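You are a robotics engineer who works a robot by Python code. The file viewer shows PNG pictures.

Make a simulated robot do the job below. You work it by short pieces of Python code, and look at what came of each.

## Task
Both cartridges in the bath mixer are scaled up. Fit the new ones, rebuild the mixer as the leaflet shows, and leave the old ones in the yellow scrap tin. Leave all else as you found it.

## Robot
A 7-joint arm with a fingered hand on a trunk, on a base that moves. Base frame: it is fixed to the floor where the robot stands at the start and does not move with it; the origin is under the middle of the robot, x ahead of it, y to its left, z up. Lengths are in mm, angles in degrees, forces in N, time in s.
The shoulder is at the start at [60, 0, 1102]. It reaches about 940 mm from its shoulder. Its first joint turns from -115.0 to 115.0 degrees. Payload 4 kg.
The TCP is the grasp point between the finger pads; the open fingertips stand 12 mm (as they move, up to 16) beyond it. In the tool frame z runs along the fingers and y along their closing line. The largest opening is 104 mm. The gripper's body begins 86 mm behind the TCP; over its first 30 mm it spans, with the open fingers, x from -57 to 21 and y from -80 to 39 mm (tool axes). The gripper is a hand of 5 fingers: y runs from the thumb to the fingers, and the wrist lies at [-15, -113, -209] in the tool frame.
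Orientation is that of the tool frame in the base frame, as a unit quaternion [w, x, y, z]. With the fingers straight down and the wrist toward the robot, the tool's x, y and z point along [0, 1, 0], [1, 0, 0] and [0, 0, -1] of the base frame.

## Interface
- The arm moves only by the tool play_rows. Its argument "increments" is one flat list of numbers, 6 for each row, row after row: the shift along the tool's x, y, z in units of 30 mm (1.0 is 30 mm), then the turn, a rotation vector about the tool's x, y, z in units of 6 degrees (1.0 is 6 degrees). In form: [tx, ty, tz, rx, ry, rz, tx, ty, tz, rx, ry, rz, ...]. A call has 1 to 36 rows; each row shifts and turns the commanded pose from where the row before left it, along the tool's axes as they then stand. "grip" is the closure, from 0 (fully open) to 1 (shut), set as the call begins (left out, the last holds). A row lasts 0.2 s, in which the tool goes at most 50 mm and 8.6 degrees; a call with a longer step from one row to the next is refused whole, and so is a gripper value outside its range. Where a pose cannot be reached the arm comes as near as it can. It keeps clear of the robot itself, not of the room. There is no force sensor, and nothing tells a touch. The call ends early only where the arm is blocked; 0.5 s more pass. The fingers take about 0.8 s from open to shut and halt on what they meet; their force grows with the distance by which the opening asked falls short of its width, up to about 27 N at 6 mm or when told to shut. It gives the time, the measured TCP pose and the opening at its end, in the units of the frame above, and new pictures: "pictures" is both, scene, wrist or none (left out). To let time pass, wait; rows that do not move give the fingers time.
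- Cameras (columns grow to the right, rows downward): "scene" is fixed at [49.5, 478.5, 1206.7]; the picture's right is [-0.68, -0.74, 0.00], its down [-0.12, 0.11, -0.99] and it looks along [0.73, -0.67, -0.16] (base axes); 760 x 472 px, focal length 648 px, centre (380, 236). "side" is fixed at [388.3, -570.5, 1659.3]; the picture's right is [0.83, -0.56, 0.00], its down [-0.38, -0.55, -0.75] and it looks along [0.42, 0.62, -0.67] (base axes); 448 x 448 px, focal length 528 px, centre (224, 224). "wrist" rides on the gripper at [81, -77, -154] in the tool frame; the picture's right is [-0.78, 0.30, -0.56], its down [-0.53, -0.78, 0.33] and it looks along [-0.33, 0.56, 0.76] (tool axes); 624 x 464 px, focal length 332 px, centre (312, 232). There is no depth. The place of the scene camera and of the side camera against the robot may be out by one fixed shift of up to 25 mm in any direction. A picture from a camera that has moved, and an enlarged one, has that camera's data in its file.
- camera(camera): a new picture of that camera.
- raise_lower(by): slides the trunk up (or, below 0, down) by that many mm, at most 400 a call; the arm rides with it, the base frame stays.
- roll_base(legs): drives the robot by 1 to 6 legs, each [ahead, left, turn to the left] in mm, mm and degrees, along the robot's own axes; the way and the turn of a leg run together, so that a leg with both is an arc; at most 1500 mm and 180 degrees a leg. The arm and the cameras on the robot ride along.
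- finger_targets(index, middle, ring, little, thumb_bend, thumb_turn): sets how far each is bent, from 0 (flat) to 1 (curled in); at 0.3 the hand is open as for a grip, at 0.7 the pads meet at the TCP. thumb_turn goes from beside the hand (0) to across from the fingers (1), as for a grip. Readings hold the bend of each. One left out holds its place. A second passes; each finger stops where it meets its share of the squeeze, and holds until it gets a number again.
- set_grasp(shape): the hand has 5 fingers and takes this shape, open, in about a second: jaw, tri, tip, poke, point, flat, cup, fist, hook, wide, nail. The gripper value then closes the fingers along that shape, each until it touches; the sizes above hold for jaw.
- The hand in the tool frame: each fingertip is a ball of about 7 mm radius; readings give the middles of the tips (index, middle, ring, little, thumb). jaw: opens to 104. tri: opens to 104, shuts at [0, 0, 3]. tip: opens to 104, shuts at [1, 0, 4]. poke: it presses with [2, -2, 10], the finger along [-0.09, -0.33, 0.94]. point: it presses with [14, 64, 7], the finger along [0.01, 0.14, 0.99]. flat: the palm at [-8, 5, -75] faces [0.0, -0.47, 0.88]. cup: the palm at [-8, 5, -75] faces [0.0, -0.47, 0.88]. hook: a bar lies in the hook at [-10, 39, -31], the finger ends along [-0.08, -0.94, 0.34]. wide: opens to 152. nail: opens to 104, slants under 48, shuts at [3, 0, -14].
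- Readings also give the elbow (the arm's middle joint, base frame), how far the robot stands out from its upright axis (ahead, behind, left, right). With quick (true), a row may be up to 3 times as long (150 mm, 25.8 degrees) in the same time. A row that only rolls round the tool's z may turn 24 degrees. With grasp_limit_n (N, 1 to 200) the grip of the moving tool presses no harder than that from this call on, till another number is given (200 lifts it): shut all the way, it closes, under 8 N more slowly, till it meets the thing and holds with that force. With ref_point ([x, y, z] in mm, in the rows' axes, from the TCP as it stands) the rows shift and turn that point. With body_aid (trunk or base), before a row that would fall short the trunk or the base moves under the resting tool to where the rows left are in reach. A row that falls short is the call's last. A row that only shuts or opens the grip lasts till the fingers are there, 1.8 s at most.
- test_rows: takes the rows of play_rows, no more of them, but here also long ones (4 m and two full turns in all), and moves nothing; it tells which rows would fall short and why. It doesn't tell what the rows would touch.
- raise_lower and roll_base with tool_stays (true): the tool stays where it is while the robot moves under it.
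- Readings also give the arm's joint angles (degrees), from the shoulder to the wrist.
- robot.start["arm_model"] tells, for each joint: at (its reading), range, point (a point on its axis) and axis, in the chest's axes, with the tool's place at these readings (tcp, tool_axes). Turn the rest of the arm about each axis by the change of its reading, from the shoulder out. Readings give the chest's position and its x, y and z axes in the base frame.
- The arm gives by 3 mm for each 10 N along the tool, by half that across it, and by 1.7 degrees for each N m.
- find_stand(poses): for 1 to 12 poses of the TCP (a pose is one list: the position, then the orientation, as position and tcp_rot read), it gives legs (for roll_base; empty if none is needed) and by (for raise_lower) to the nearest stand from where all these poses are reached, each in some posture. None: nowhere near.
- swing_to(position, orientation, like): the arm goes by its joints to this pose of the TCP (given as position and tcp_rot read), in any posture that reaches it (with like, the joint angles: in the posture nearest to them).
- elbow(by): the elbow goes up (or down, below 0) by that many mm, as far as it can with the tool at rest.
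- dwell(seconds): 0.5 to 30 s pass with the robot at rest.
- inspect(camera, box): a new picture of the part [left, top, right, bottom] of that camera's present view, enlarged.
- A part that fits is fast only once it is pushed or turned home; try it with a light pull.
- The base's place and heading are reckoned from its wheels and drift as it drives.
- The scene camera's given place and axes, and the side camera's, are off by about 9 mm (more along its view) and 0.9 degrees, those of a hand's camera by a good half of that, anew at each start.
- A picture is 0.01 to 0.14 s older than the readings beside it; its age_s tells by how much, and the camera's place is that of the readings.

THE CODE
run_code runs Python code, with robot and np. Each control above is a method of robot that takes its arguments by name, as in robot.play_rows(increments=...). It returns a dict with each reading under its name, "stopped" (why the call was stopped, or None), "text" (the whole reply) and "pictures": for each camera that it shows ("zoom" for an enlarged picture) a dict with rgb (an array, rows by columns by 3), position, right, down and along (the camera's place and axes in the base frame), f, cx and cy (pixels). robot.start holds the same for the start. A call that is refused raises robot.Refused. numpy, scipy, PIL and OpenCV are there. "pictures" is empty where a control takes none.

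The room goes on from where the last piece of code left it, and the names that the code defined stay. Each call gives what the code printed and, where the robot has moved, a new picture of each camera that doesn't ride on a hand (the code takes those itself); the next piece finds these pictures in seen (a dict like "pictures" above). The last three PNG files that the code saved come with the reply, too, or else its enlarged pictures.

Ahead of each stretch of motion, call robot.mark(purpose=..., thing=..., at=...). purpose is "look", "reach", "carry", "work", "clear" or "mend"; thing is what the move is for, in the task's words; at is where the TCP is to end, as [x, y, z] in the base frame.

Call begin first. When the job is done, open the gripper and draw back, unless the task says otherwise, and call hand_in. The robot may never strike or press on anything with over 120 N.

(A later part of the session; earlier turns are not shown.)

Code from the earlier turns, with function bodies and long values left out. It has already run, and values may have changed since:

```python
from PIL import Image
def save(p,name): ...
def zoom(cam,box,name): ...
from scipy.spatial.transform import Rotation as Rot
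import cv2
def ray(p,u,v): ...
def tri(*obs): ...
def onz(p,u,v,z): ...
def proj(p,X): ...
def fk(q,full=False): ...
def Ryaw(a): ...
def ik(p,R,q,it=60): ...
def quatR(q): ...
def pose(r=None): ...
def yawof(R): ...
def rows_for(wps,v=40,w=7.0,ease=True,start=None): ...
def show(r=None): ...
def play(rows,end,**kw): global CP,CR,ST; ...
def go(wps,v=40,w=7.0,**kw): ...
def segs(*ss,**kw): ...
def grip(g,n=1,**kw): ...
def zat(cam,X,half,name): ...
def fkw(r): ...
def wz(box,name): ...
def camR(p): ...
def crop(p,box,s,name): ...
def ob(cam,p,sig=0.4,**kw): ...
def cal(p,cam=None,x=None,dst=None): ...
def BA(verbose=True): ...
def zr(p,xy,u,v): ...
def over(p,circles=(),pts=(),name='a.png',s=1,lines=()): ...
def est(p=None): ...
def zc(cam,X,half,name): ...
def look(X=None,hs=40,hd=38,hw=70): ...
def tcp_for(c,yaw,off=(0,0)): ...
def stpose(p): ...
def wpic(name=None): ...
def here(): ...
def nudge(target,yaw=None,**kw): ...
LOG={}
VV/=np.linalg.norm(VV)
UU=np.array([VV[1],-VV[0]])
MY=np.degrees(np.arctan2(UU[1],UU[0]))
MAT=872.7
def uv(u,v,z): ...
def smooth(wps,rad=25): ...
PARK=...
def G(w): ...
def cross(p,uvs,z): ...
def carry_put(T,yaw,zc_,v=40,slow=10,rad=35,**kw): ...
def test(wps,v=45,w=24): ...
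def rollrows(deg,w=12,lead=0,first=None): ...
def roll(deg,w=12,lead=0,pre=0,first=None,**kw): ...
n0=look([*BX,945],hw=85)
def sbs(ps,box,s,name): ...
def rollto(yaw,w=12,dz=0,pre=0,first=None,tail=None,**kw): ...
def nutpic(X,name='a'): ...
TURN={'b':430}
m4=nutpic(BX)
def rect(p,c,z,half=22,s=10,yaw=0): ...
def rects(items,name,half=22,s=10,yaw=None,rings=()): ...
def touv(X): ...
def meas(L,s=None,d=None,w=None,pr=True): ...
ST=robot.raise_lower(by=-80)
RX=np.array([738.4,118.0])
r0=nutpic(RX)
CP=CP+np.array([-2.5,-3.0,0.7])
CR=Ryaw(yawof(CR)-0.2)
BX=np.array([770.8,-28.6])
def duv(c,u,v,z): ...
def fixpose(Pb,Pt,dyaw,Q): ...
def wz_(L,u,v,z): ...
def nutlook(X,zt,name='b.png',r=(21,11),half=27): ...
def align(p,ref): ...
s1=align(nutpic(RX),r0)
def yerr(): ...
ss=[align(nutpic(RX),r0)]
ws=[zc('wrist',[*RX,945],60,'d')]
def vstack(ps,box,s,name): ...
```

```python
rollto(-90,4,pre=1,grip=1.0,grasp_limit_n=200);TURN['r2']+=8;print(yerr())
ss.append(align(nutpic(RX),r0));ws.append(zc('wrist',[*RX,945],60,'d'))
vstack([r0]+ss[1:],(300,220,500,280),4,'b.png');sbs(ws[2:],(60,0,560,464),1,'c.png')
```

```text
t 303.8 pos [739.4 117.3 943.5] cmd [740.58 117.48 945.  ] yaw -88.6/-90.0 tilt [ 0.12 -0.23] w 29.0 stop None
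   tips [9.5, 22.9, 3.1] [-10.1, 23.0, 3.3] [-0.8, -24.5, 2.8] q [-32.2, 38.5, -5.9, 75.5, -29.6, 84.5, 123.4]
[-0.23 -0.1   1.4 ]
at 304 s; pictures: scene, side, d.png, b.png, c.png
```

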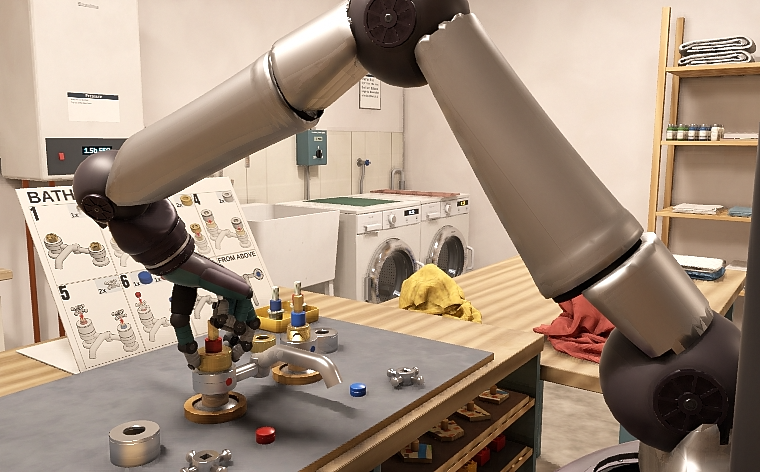

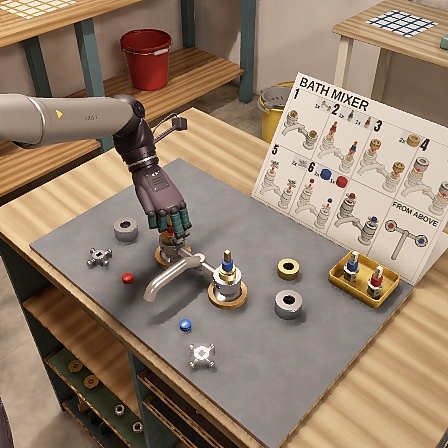

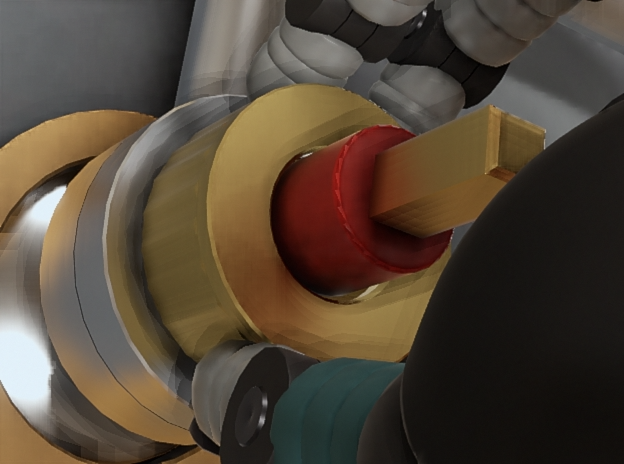

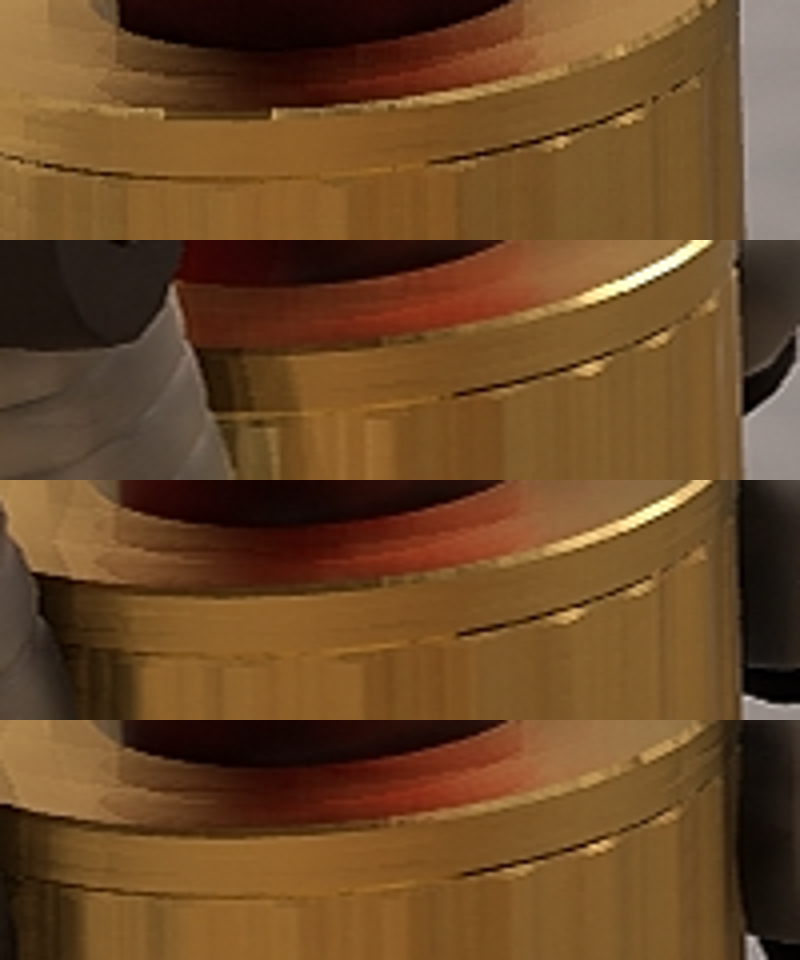

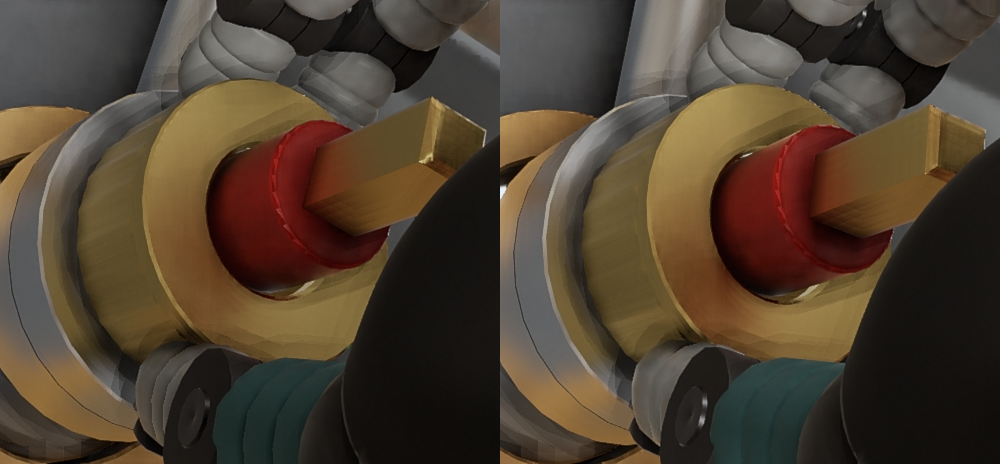

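```python
rollto(-99,4);TURN['r2']+=9;print(yerr())
ss.append(align(nutpic(RX),r0));ws.append(zc('wrist',[*RX,945],60,'d'))
vstack([r0]+ss[2:],(300,220,500,280),4,'b.png');sbs(ws[3:],(60,0,560,464),1,'c.png')
```

```text
t 304.9 pos [739.5 117.3 945. ] cmd [740.58 117.48 945.  ] yaw -97.2/-99.0 tilt [ 0.09 -0.35] w 29.0 stop None
   tips [9.5, 22.9, 3.1] [-10.1, 23.0, 3.3] [-0.8, -24.5, 2.8] q [-31.9, 41.1, -7.0, 71.3, -26.0, 89.7, 128.3]
[-0.31 -0.08  1.74]
at 305 s; pictures: scene, side, d.png, b.png, c.png
```

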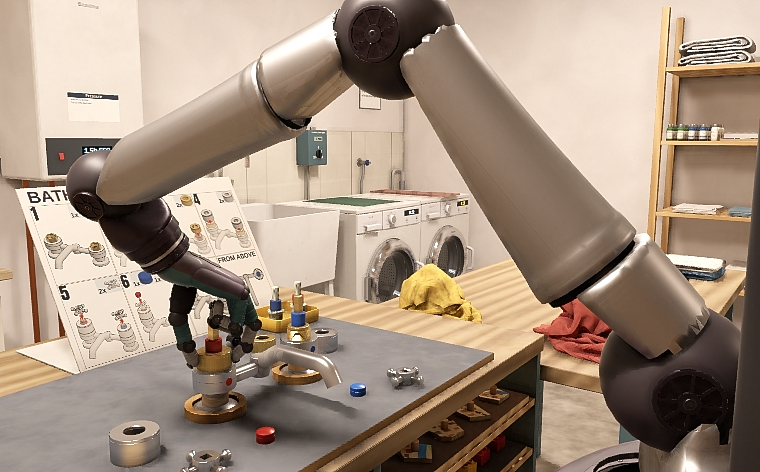

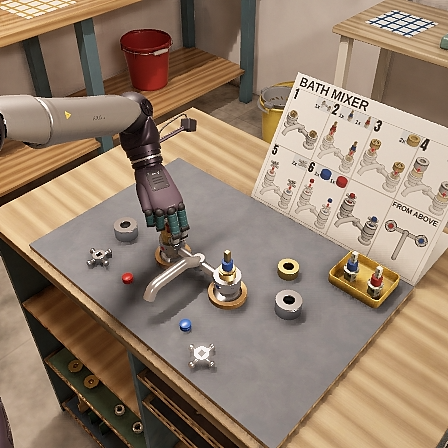

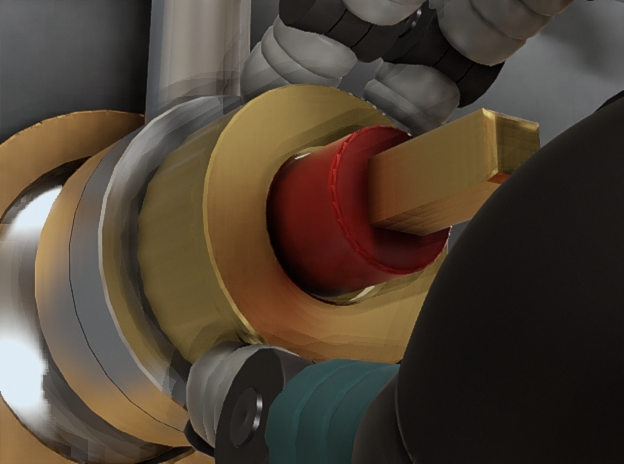

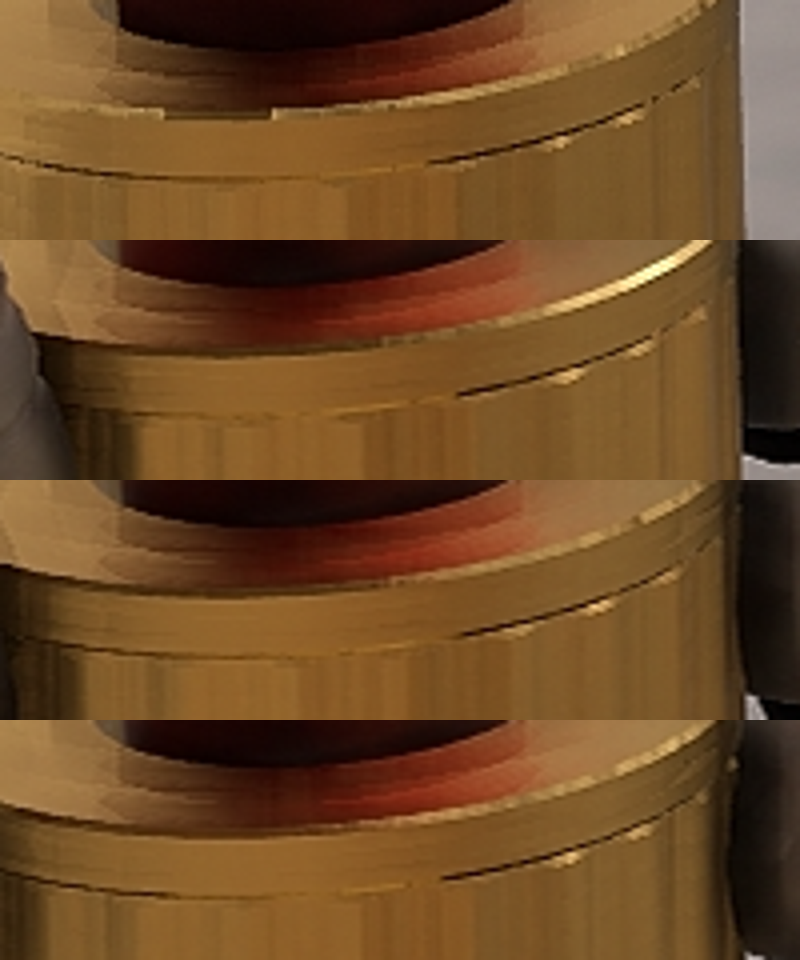

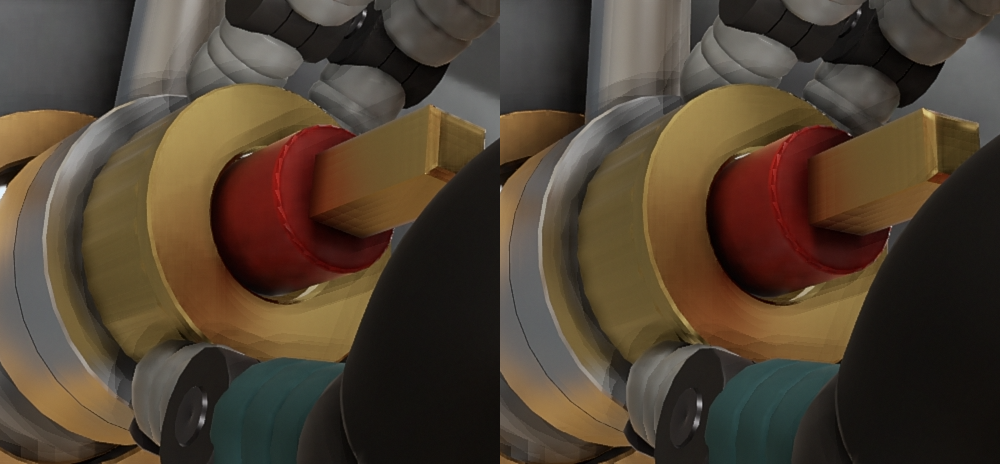

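```python
rollto(-108,4);TURN['r2']+=9;print(yerr())
ss.append(align(nutpic(RX),r0));ws.append(zc('wrist',[*RX,945],60,'d'))
vstack([r0]+ss[3:],(300,220,500,280),4,'b.png');sbs(ws[4:],(60,0,560,464),1,'c.png')
```

```text
t 306.0 pos [740.6 117.2 944.6] cmd [740.58 117.48 945.  ] yaw -106.1/-108.0 tilt [ 0.07 -0.36] w 28.6 stop None
   tips [9.6, 20.9, 4.0] [-9.6, 23.9, 4.3] [-0.8, -25.7, 2.7] q [-31.4, 43.6, -8.1, 66.9, -22.1, 94.8, 133.4]
[-0.3  -0.05  1.97]
at 306 s; pictures: scene, side, d.png, b.png, c.png
```

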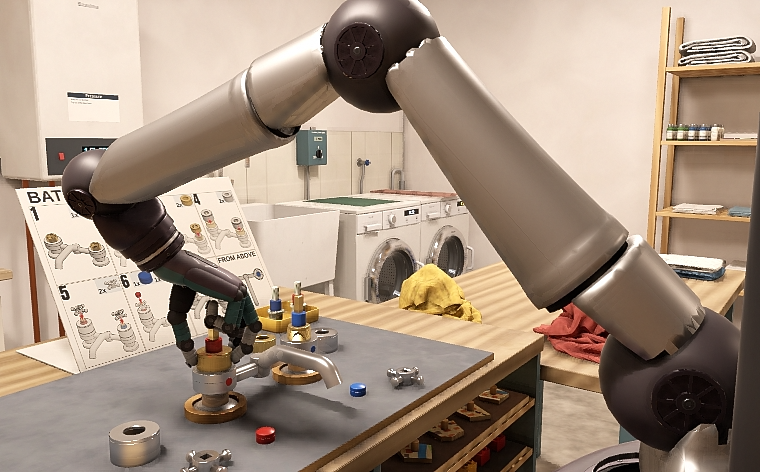

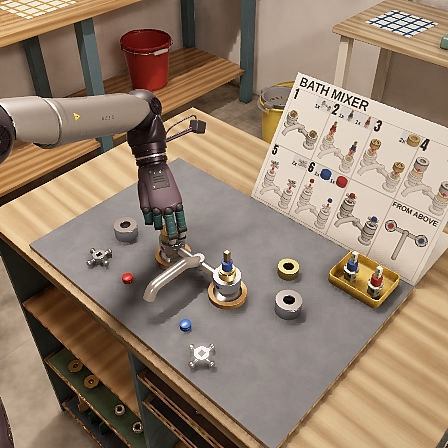

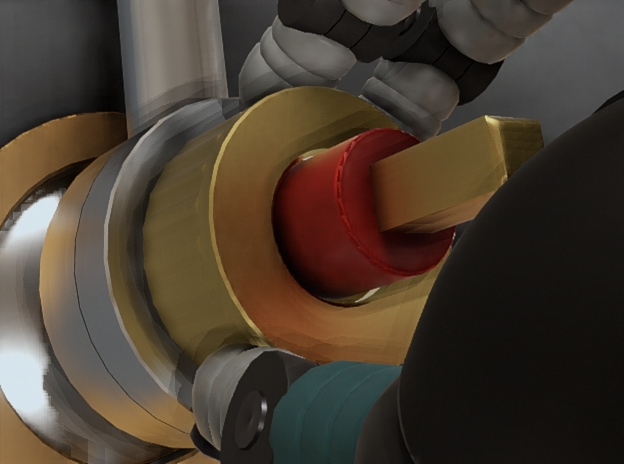

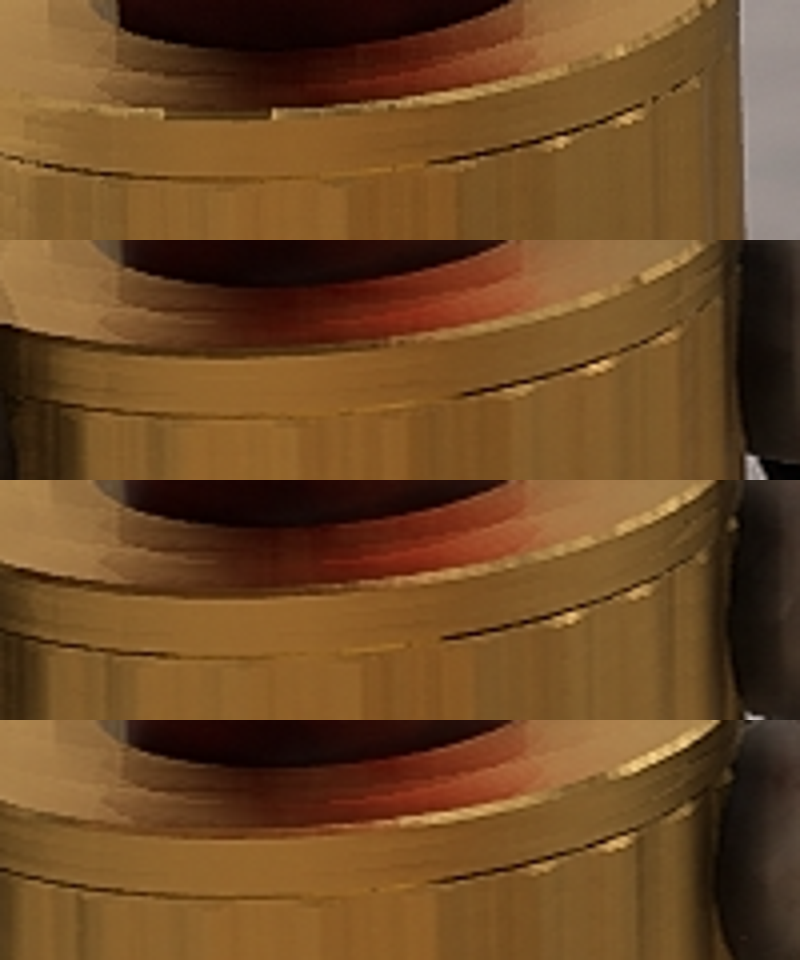

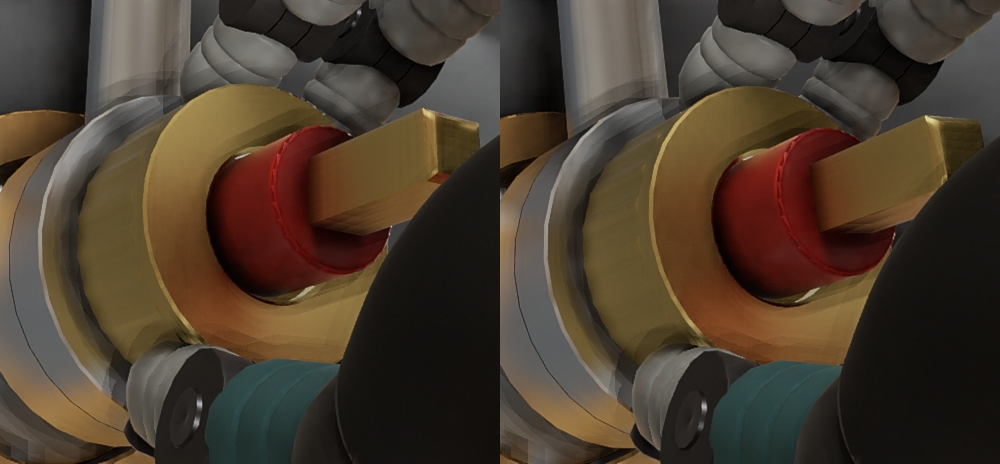

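```python
robot.mark(purpose='clear',thing='red side nut',at=list(CP+[0,0,70]))
grip(G(60));print(yerr())
rf=align(nutpic(RX),r0)
def vshift(a,b,box):
    """subpixel shift of b against a inside box"""
    A=cv2.cvtColor(np.asarray(a['rgb']).astype('uint8'),cv2.COLOR_RGB2GRAY).astype('f4');B=cv2.cvtColor(np.asarray(b['rgb']).astype('uint8'),cv2.COLOR_RGB2GRAY).astype('f4')
    f=lambda I:cv2.resize(cv2.Sobel(cv2.GaussianBlur(I,(0,0),.8),cv2.CV_32F,0,1),None,fx=8,fy=8,interpolation=cv2.INTER_CUBIC)
    x0,y0,x1,y1=box;m=8
    T=f(A[y0:y1,x0:x1]);S=f(B[y0-m:y1+m,x0:x1]);r=cv2.matchTemplate(S,T,cv2.TM_CCOEFF_NORMED)[:,0]
    return np.argmax(r)/8-m,round(float(r.max()),2)
for p in(ss[0],ss[1],ss[2],rf):
    print('nut groove',vshift(r0,p,(405,250,440,268)),'collar top',vshift(r0,p,(335,140,350,165)),'body groove',vshift(r0,p,(405,396,440,414)),vshift(r0,p,(330,400,365,416)))
sbs([r0,rf],(270,130,530,440),2,'b.png')
```

```text
t 307.3 pos [739.1 118.1 944.3] cmd [740.58 117.48 945.  ] yaw -107.7/-108.0 tilt [-0.24 -0.08] w 59.7 stop None
   tips [8.3, 36.0, 4.6] [-9.3, 37.5, 4.5] [-0.1, -37.8, 2.6] q [-31.0, 44.0, -8.2, 66.1, -21.2, 95.9, 134.1]
[-0.12  0.25  0.31]
nut groove (np.float64(-1.375), 0.64) collar top (np.float64(-8.0), 0.29) body groove (np.float64(-2.0), 0.99) (np.float64(-2.0), 0.99)
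nut groove (np.float64(-1.125), 0.8) collar top (np.float64(-2.125), 0.53) body groove (np.float64(-2.0), 0.98) (np.float64(-2.0), 0.99)
nut groove (np.float64(-1.0), 0.86) collar top (np.float64(-2.125), 0.7) body groove (np.float64(-2.0), 0.98) (np.float64(-2.0), 0.99)
nut groove (np.float64(-0.625), 0.81) collar top (np.float64(-2.0), 0.71) body groove (np.float64(-1.875), 0.98) (np.float64(-1.75), 0.97)
at 307 s; pictures: scene, side, a.png, b.png
```

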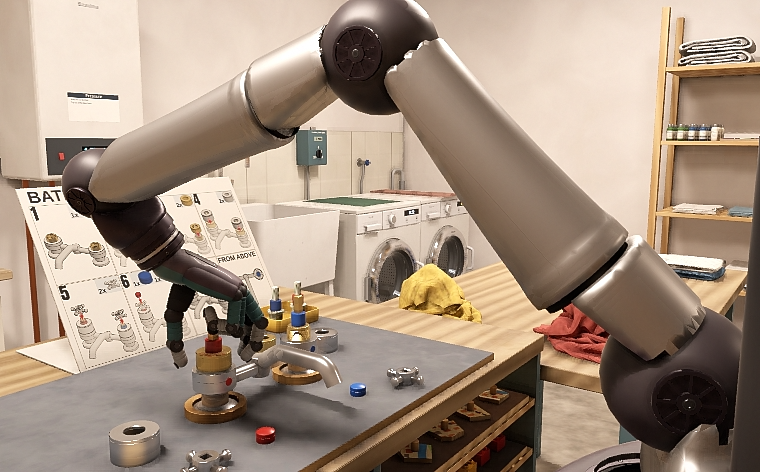

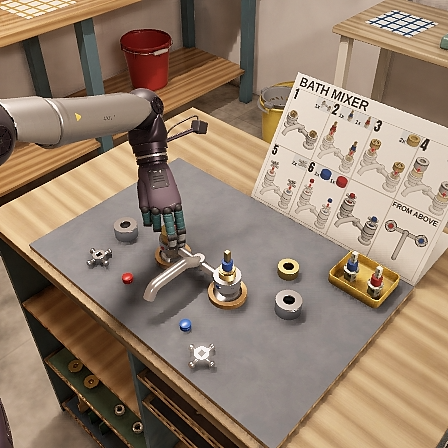

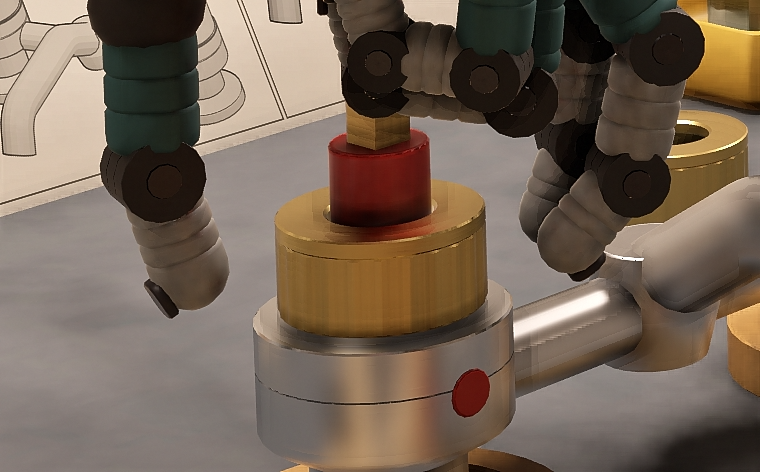

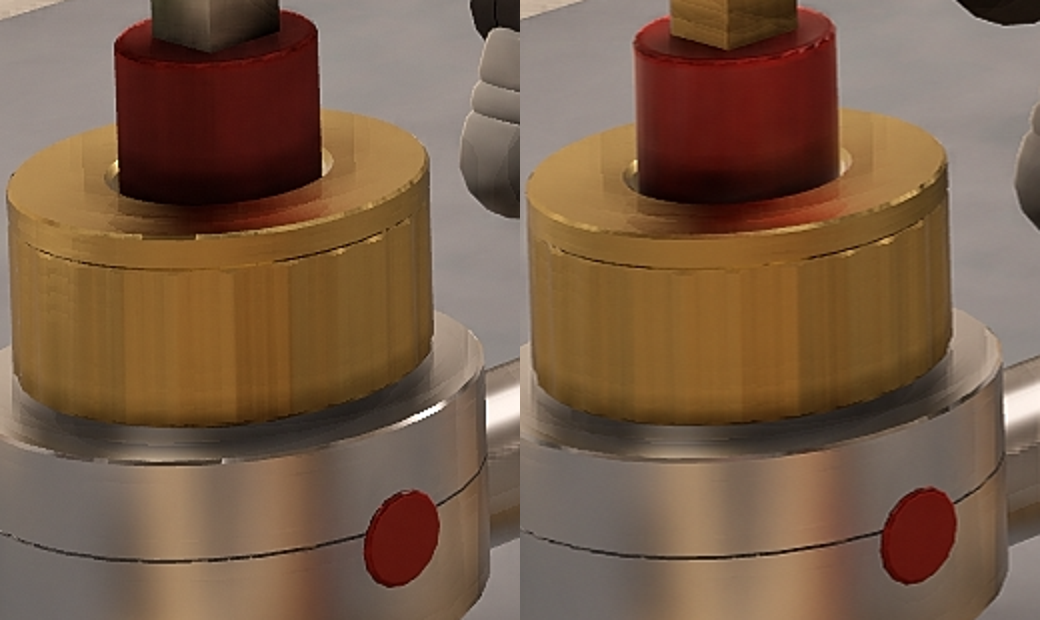

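```python
pn=zc('side',PARK['bnut']+[0,0,15],37,'d');Lf=LOG['bn_free'][2]
def circ(p,c,z,r,search=6,s=8,thr=None):
    """centre of a circle of radius r on plane z, by radial edge strength"""
    half=r+search+3;im=rect(p,c,z,half,s,MY).astype('f4');im=cv2.GaussianBlur(im,(0,0),1.5);n=im.shape[0]
    gx=cv2.Sobel(im,cv2.CV_32F,1,0);gy=cv2.Sobel(im,cv2.CV_32F,0,1);an=np.linspace(0,2*np.pi,120,endpoint=False);ca,sa_=np.cos(an),np.sin(an)
    best=(-1,0,0)
    for dx in range(-search*s,search*s+1):
        for dy in range(-search*s,search*s+1,1):
            if (dx|dy)&1:continue
            x=(n/2+dx+r*s*ca).astype(int);y=(n/2+dy+r*s*sa_).astype(int)
            v=np.sqrt(np.abs(gx[y,x]*ca[:,None]+gy[y,x]*sa_[:,None]).sum(1)).sum()
            if v>best[0]:best=(v,dx,dy)
    return np.array([-best[2]/s,-best[1]/s])
o1=circ(pn,PARK['bnut'],MAT+19.5,20.8);o2=circ(Lf[2],PARK['bnut'],MAT+19.5,20.8);print(o1,o2)
o=(o1+o2)/2;N=duv(PARK['bnut'],*o,MAT+15)
BIAS=np.array([-1.5,-0.3,0.0])
g=tcp_for(N,45,(0,-0.5))
robot.mark(purpose='reach',thing='blue side nut',at=list(g))
segs(([(np.r_[CP[:2],1012],-108)],30),([(np.r_[CP[:2]+[60,-40],1022],-50),(np.r_[g[:2]-BIAS[:2],1000],25),(g-BIAS+[0,0,30],45)],40,8.5),([(g-BIAS,45)],15));est()
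L=look(N,hw=85)
rects([(L[2],N,MAT+19.5),(L[1],N,MAT+19.5),(L[0],N,MAT+19.5)],'b.png',half=27,s=8,rings=[21,11]);print(here()[0]-N,circ(L[2],N,MAT+19.5,20.8))
```

```text
[-2.75 -1.5 ] [ 0.  -0.5]
t 313.2 pos [903.3 -50.8 885.8] cmd [904.8  -50.13 887.7 ] yaw 45.2/45.0 tilt [-0.26 -0.02] w 59.7 stop None
   tips [8.3, 36.0, 4.6] [-9.3, 37.5, 4.5] [-0.1, -37.8, 2.6] q [33.1, 60.1, 46.7, 61.2, -11.4, 46.7, -52.1]
  rd [-1.5  -0.67 -1.9 ] fk [-1.99 -1.92  0.41] cam [-0.36 -0.03 -0.83] rot [-0.02  0.26  0.23] [0.05 0.23 0.23] [-0.01  0.12  0.21]
[ 0.57 -0.22 -0.77] [ 0.25 -0.5 ]
at 313 s; pictures: scene, side, a.png, c.png, b.png
```

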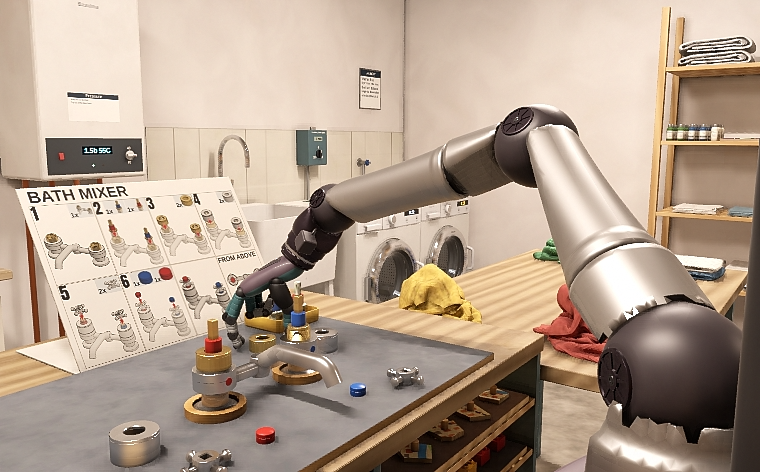

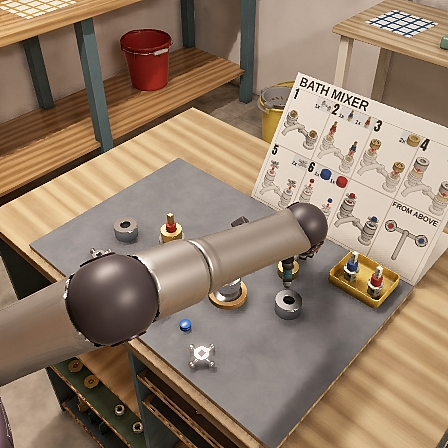

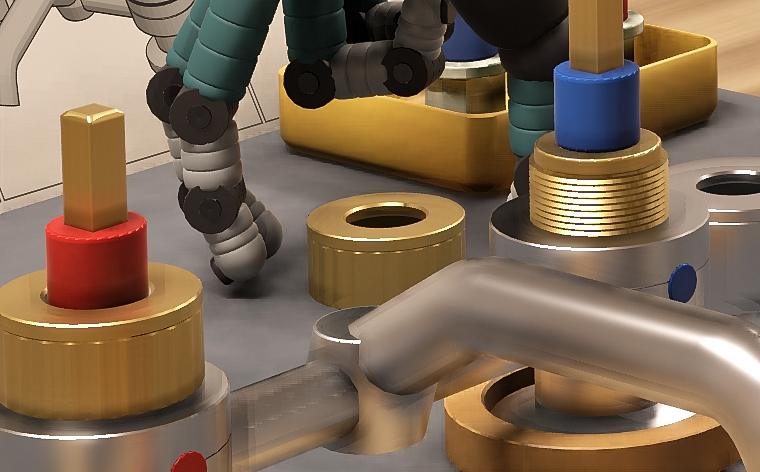

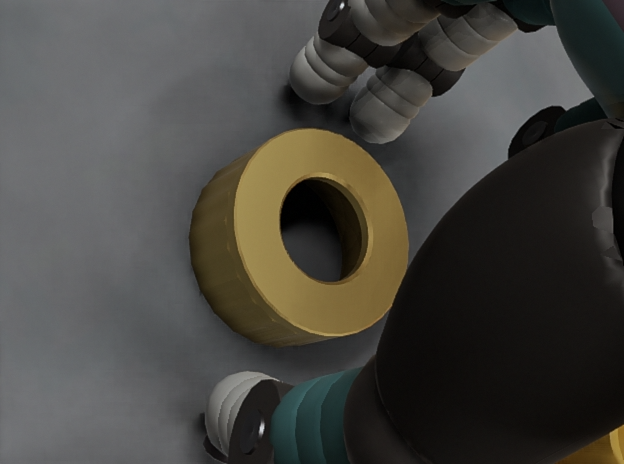

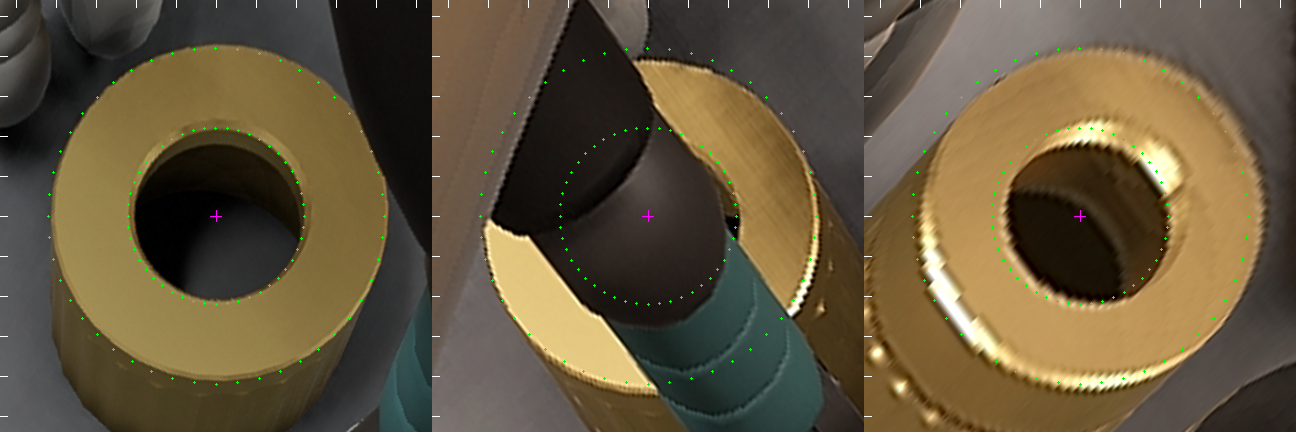

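```python
grip(1.0,grasp_limit_n=14);est()
LOG['bn_grip2']=(here(),CP.copy(),look(N,hw=85));zo=19.5+MAT-here()[0][2];print(zo)
T=np.r_[BX,967]-BIAS
robot.mark(purpose='carry',thing='blue side nut',at=[*BX,948])
segs((smooth([(CP+[0,0,20],45),(np.r_[CP[:2],1018],62),(np.r_[T[:2],1020],130),(np.r_[T[:2],1003],130)],25),36,8.4));est()
L=nutlook(BX,here()[0][2]+zo);print(circ(L[2],BX,here()[0][2]+zo,20.8))
```

```text
t 315.0 pos [903.3 -50.9 885.5] cmd [904.8  -50.13 887.7 ] yaw 45.2/45.0 tilt [-0.26 -0.02] w 34.0 stop None
   tips [8.6, 23.4, 4.1] [-7.9, 23.2, 3.9] [0.2, -27.0, 3.6] q [33.1, 60.1, 46.7, 61.3, -11.4, 46.6, -52.1]
  rd [-1.5  -0.77 -2.2 ] fk [-2.17 -1.51 -0.01] cam [-0.41 -0.08 -1.18] rot [-0.02  0.26  0.23] [0.05 0.22 0.24] [-0.01  0.14  0.18]
5.630105315459218
t 318.2 pos [ 769.3  -27.5 1002.3] cmd [ 772.3  -28.3 1003. ] yaw 130.5/130.0 tilt [ 0.08 -0.22] w 33.8 stop None
   tips [8.6, 23.4, 4.1] [-7.9, 23.2, 3.9] [0.2, -27.0, 3.6] q [29.2, 59.4, 61.7, 47.7, -15.8, 108.8, -112.6]
  rd [-3.   0.8 -0.7] fk [-3.09 -0.7   1.13] cam [-2.73  2.33 -0.93] rot [-0.22 -0.08  0.5 ] [-0.23 -0.09  0.45] [-0.22 -0.02  0.41]
[-1.25  1.  ]
at 318 s; pictures: scene, side, a.png, c.png, b.png
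```

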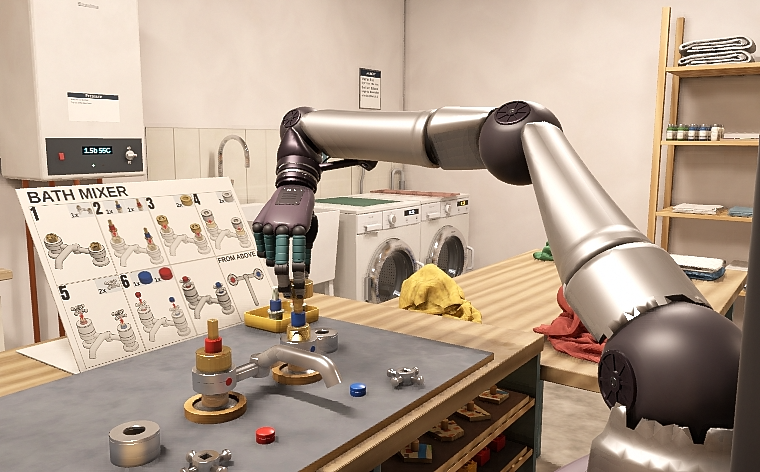

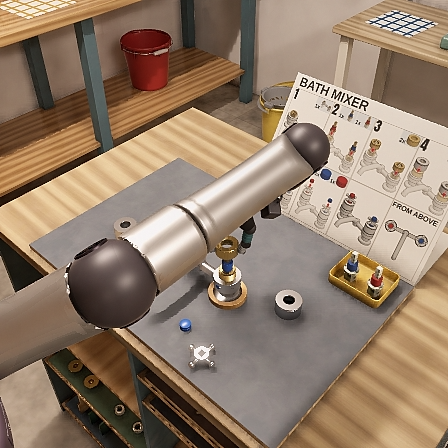

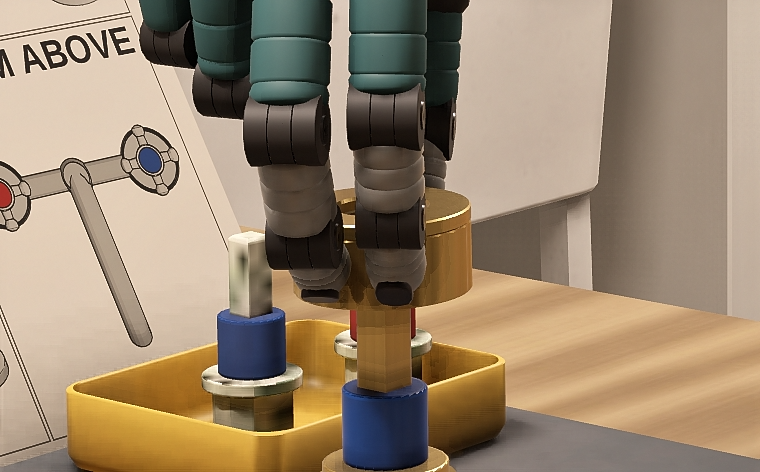

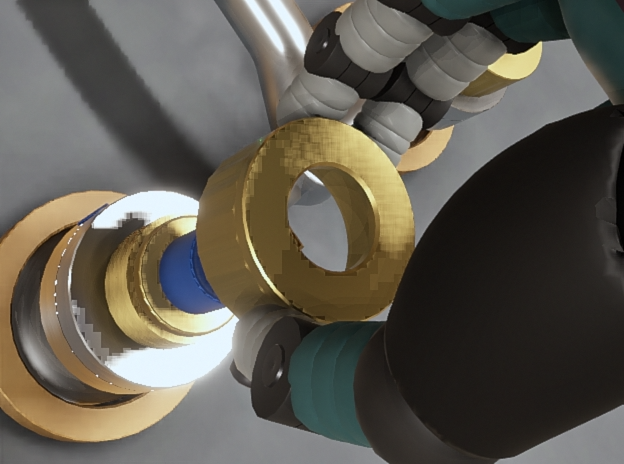

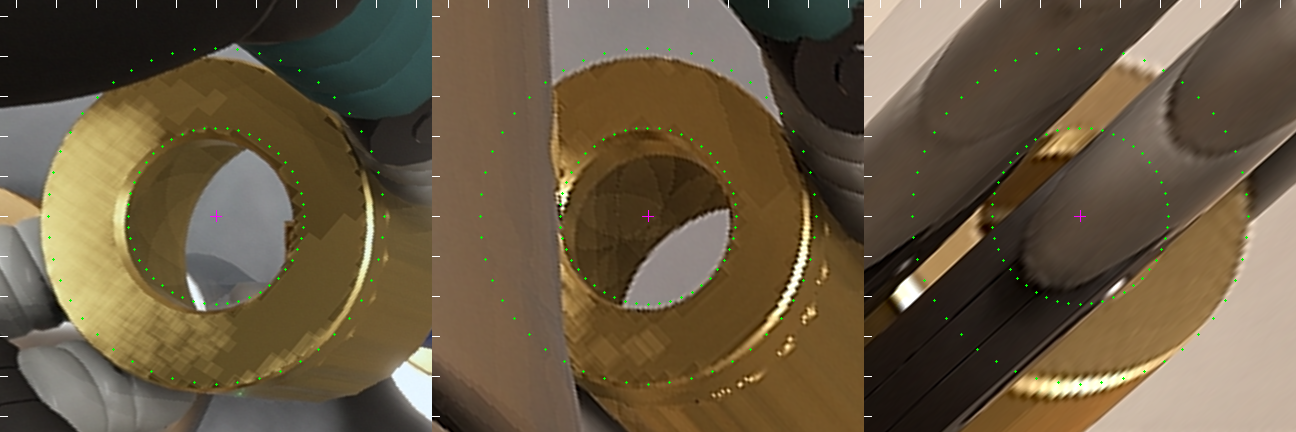

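```python
P=CP+np.r_[0.8*UU-0.8*VV,0];P[2]=965.3
go([(P,CR)],v=12);est()
zt=here()[0][2]+zo
L=nutlook(BX,zt)
print('nut w',circ(L[2],BX,zt,20.8),'side',circ(L[1],BX,zt,20.8),'body w',circ(L[2],BX,927.5,25.7),'side',circ(L[1],BX,927.5,25.7))
rects([(L[2],BX,zt),(L[2],BX,964),(L[1],BX,zt),(L[1],BX,964)],'b.png',half=23,s=7,rings=[10,21])
```

```text
t 319.6 pos [773.1 -28.9 962.9] cmd [773.26 -28.9  965.3 ] yaw 130.3/130.0 tilt [ 0.08 -0.22] w 33.8 stop None
   tips [8.6, 23.4, 4.1] [-7.9, 23.2, 3.9] [0.2, -27.0, 3.6] q [30.0, 61.7, 60.4, 50.7, -16.9, 104.6, -114.2]
  rd [-0.16  0.   -2.4 ] fk [-1.13 -1.91 -0.3 ] cam [ 1.08  1.07 -2.58] rot [-0.22 -0.08  0.35] [-0.21 -0.01  0.27] [-0.24  0.07  0.35]
nut w [ 2.25 -1.5 ] side [ 1.75 -1.  ] body w [ 0.  -0.5] side [-0.25  0.  ]
at 320 s; pictures: scene, side, a.png, c.png, b.png
```

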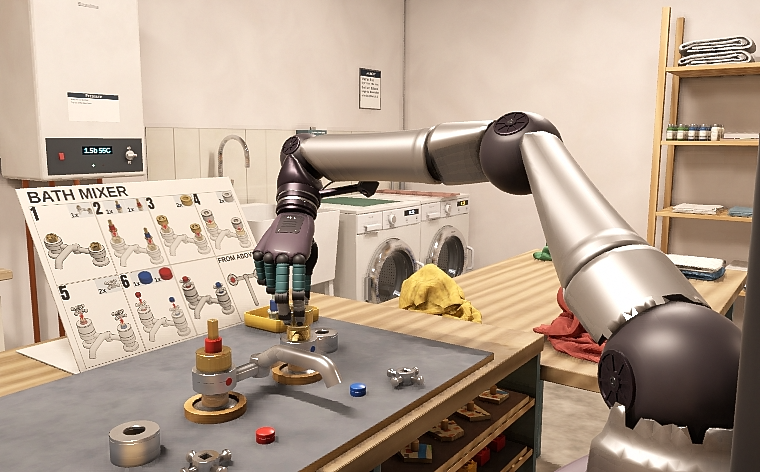

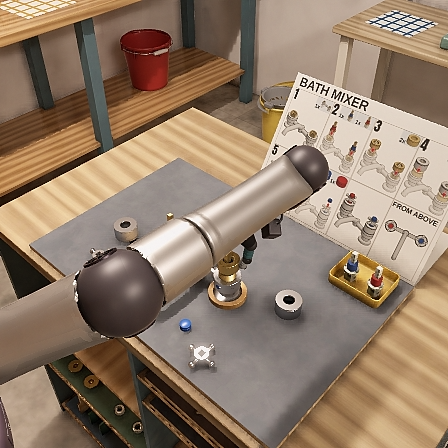

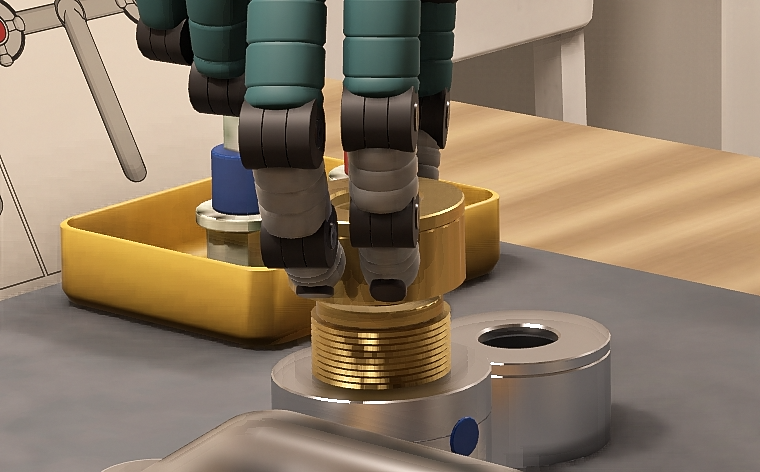

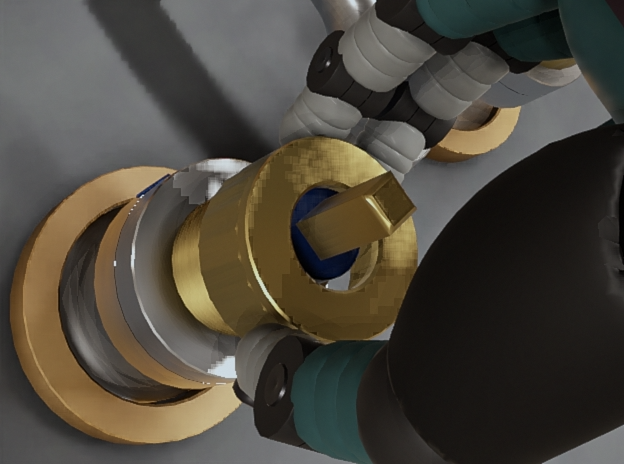

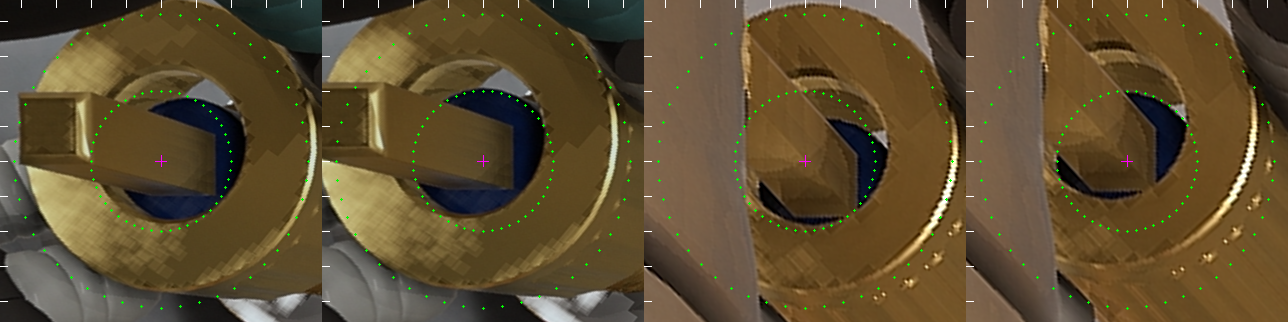

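```python
P=CP+np.r_[-2.0*UU+1.1*VV,-0.7]
go([(P,CR)],v=3);est()
zt=here()[0][2]+zo
L=nutlook(BX,zt)
print('nut w',circ(L[2],BX,zt,20.8),'side',circ(L[1],BX,zt,20.8),'body w',circ(L[2],BX,927.5,25.7),'side',circ(L[1],BX,927.5,25.7))
```

```text
t 320.2 pos [770.4 -29.4 962. ] cmd [771.06 -28.27 964.6 ] yaw 130.3/130.0 tilt [ 0.08 -0.22] w 33.8 stop None
   tips [8.6, 23.4, 4.1] [-7.9, 23.2, 3.9] [0.2, -27.0, 3.6] q [30.4, 61.5, 60.5, 51.7, -16.8, 104.0, -114.2]
  rd [-0.66 -1.13 -2.6 ] fk [-1.26 -1.58 -1.07] cam [ 0.4   1.52 -2.04] rot [-0.22 -0.08  0.35] [-0.15 -0.08  0.35] [-0.23 -0.06  0.31]
nut w [-0.25 -0.25] side [-1.   -0.25] body w [ 0.   -0.25] side [-0.25  0.  ]
at 320 s; pictures: scene, side, a.png, c.png, b.png
```

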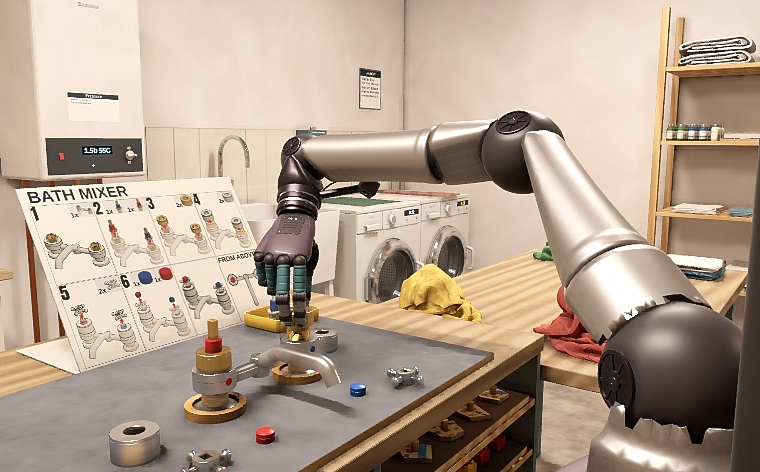

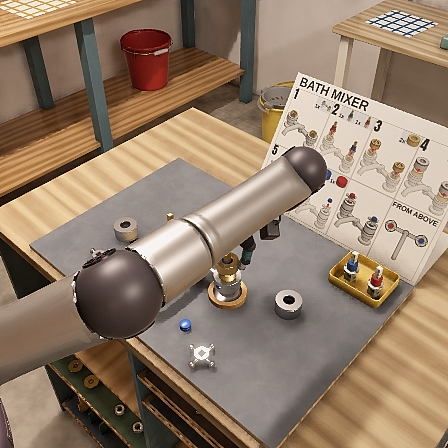

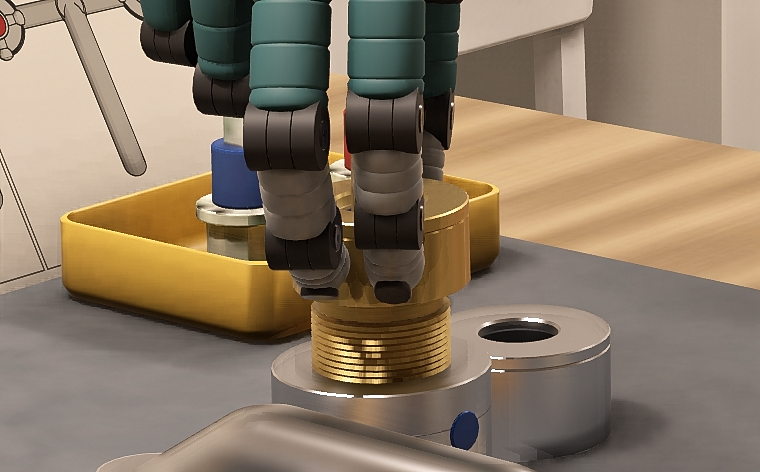

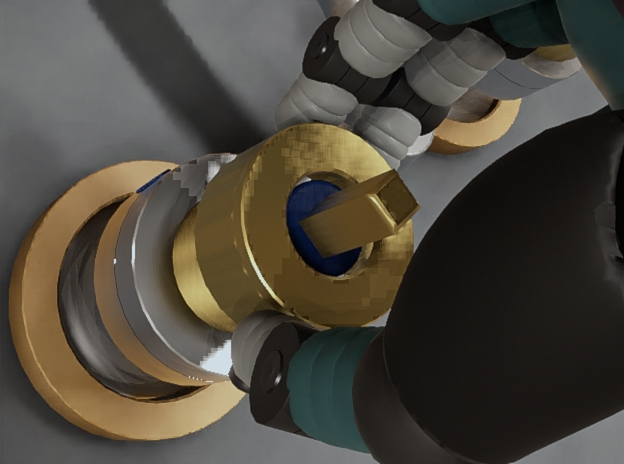

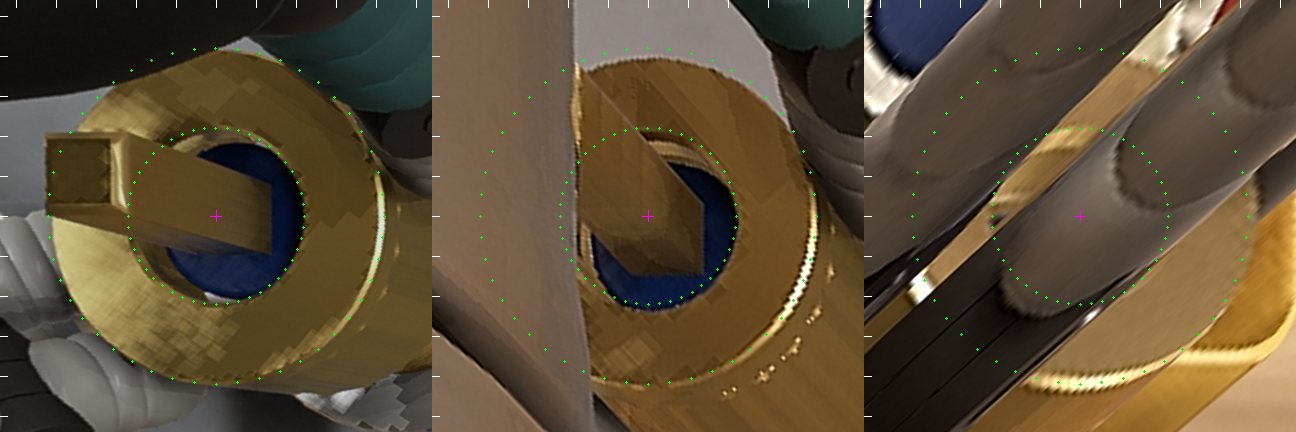

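```python
segs(([(np.r_[CP[:2],956],CR)],3),([(np.r_[CP[:2],947.5],CR)],3));est()
L=look([*BX,945],hw=85);b0=n0[0]
sbs([b0,m4,align(L[0],b0)],(400,170,520,360),3,'b.png')
```

```text
t 322.0 pos [770.  -28.5 947.4] cmd [771.06 -28.27 947.5 ] yaw 130.3/130.0 tilt [ 0.19 -0.18] w 32.5 stop None
   tips [8.8, 22.2, 4.4] [-7.9, 23.2, 3.9] [0.2, -27.0, 3.6] q [30.8, 62.2, 60.1, 53.0, -17.2, 102.4, -114.7]
  rd [-1.06 -0.23 -0.1 ] fk [-1.61 -1.99  2.63] cam [0.79 1.73 1.1 ] rot [-0.18 -0.19  0.35] [-0.17 -0.11  0.31] [-0.07 -0.17  0.26]
at 322 s; pictures: scene, side, a.png, c.png, b.png
```

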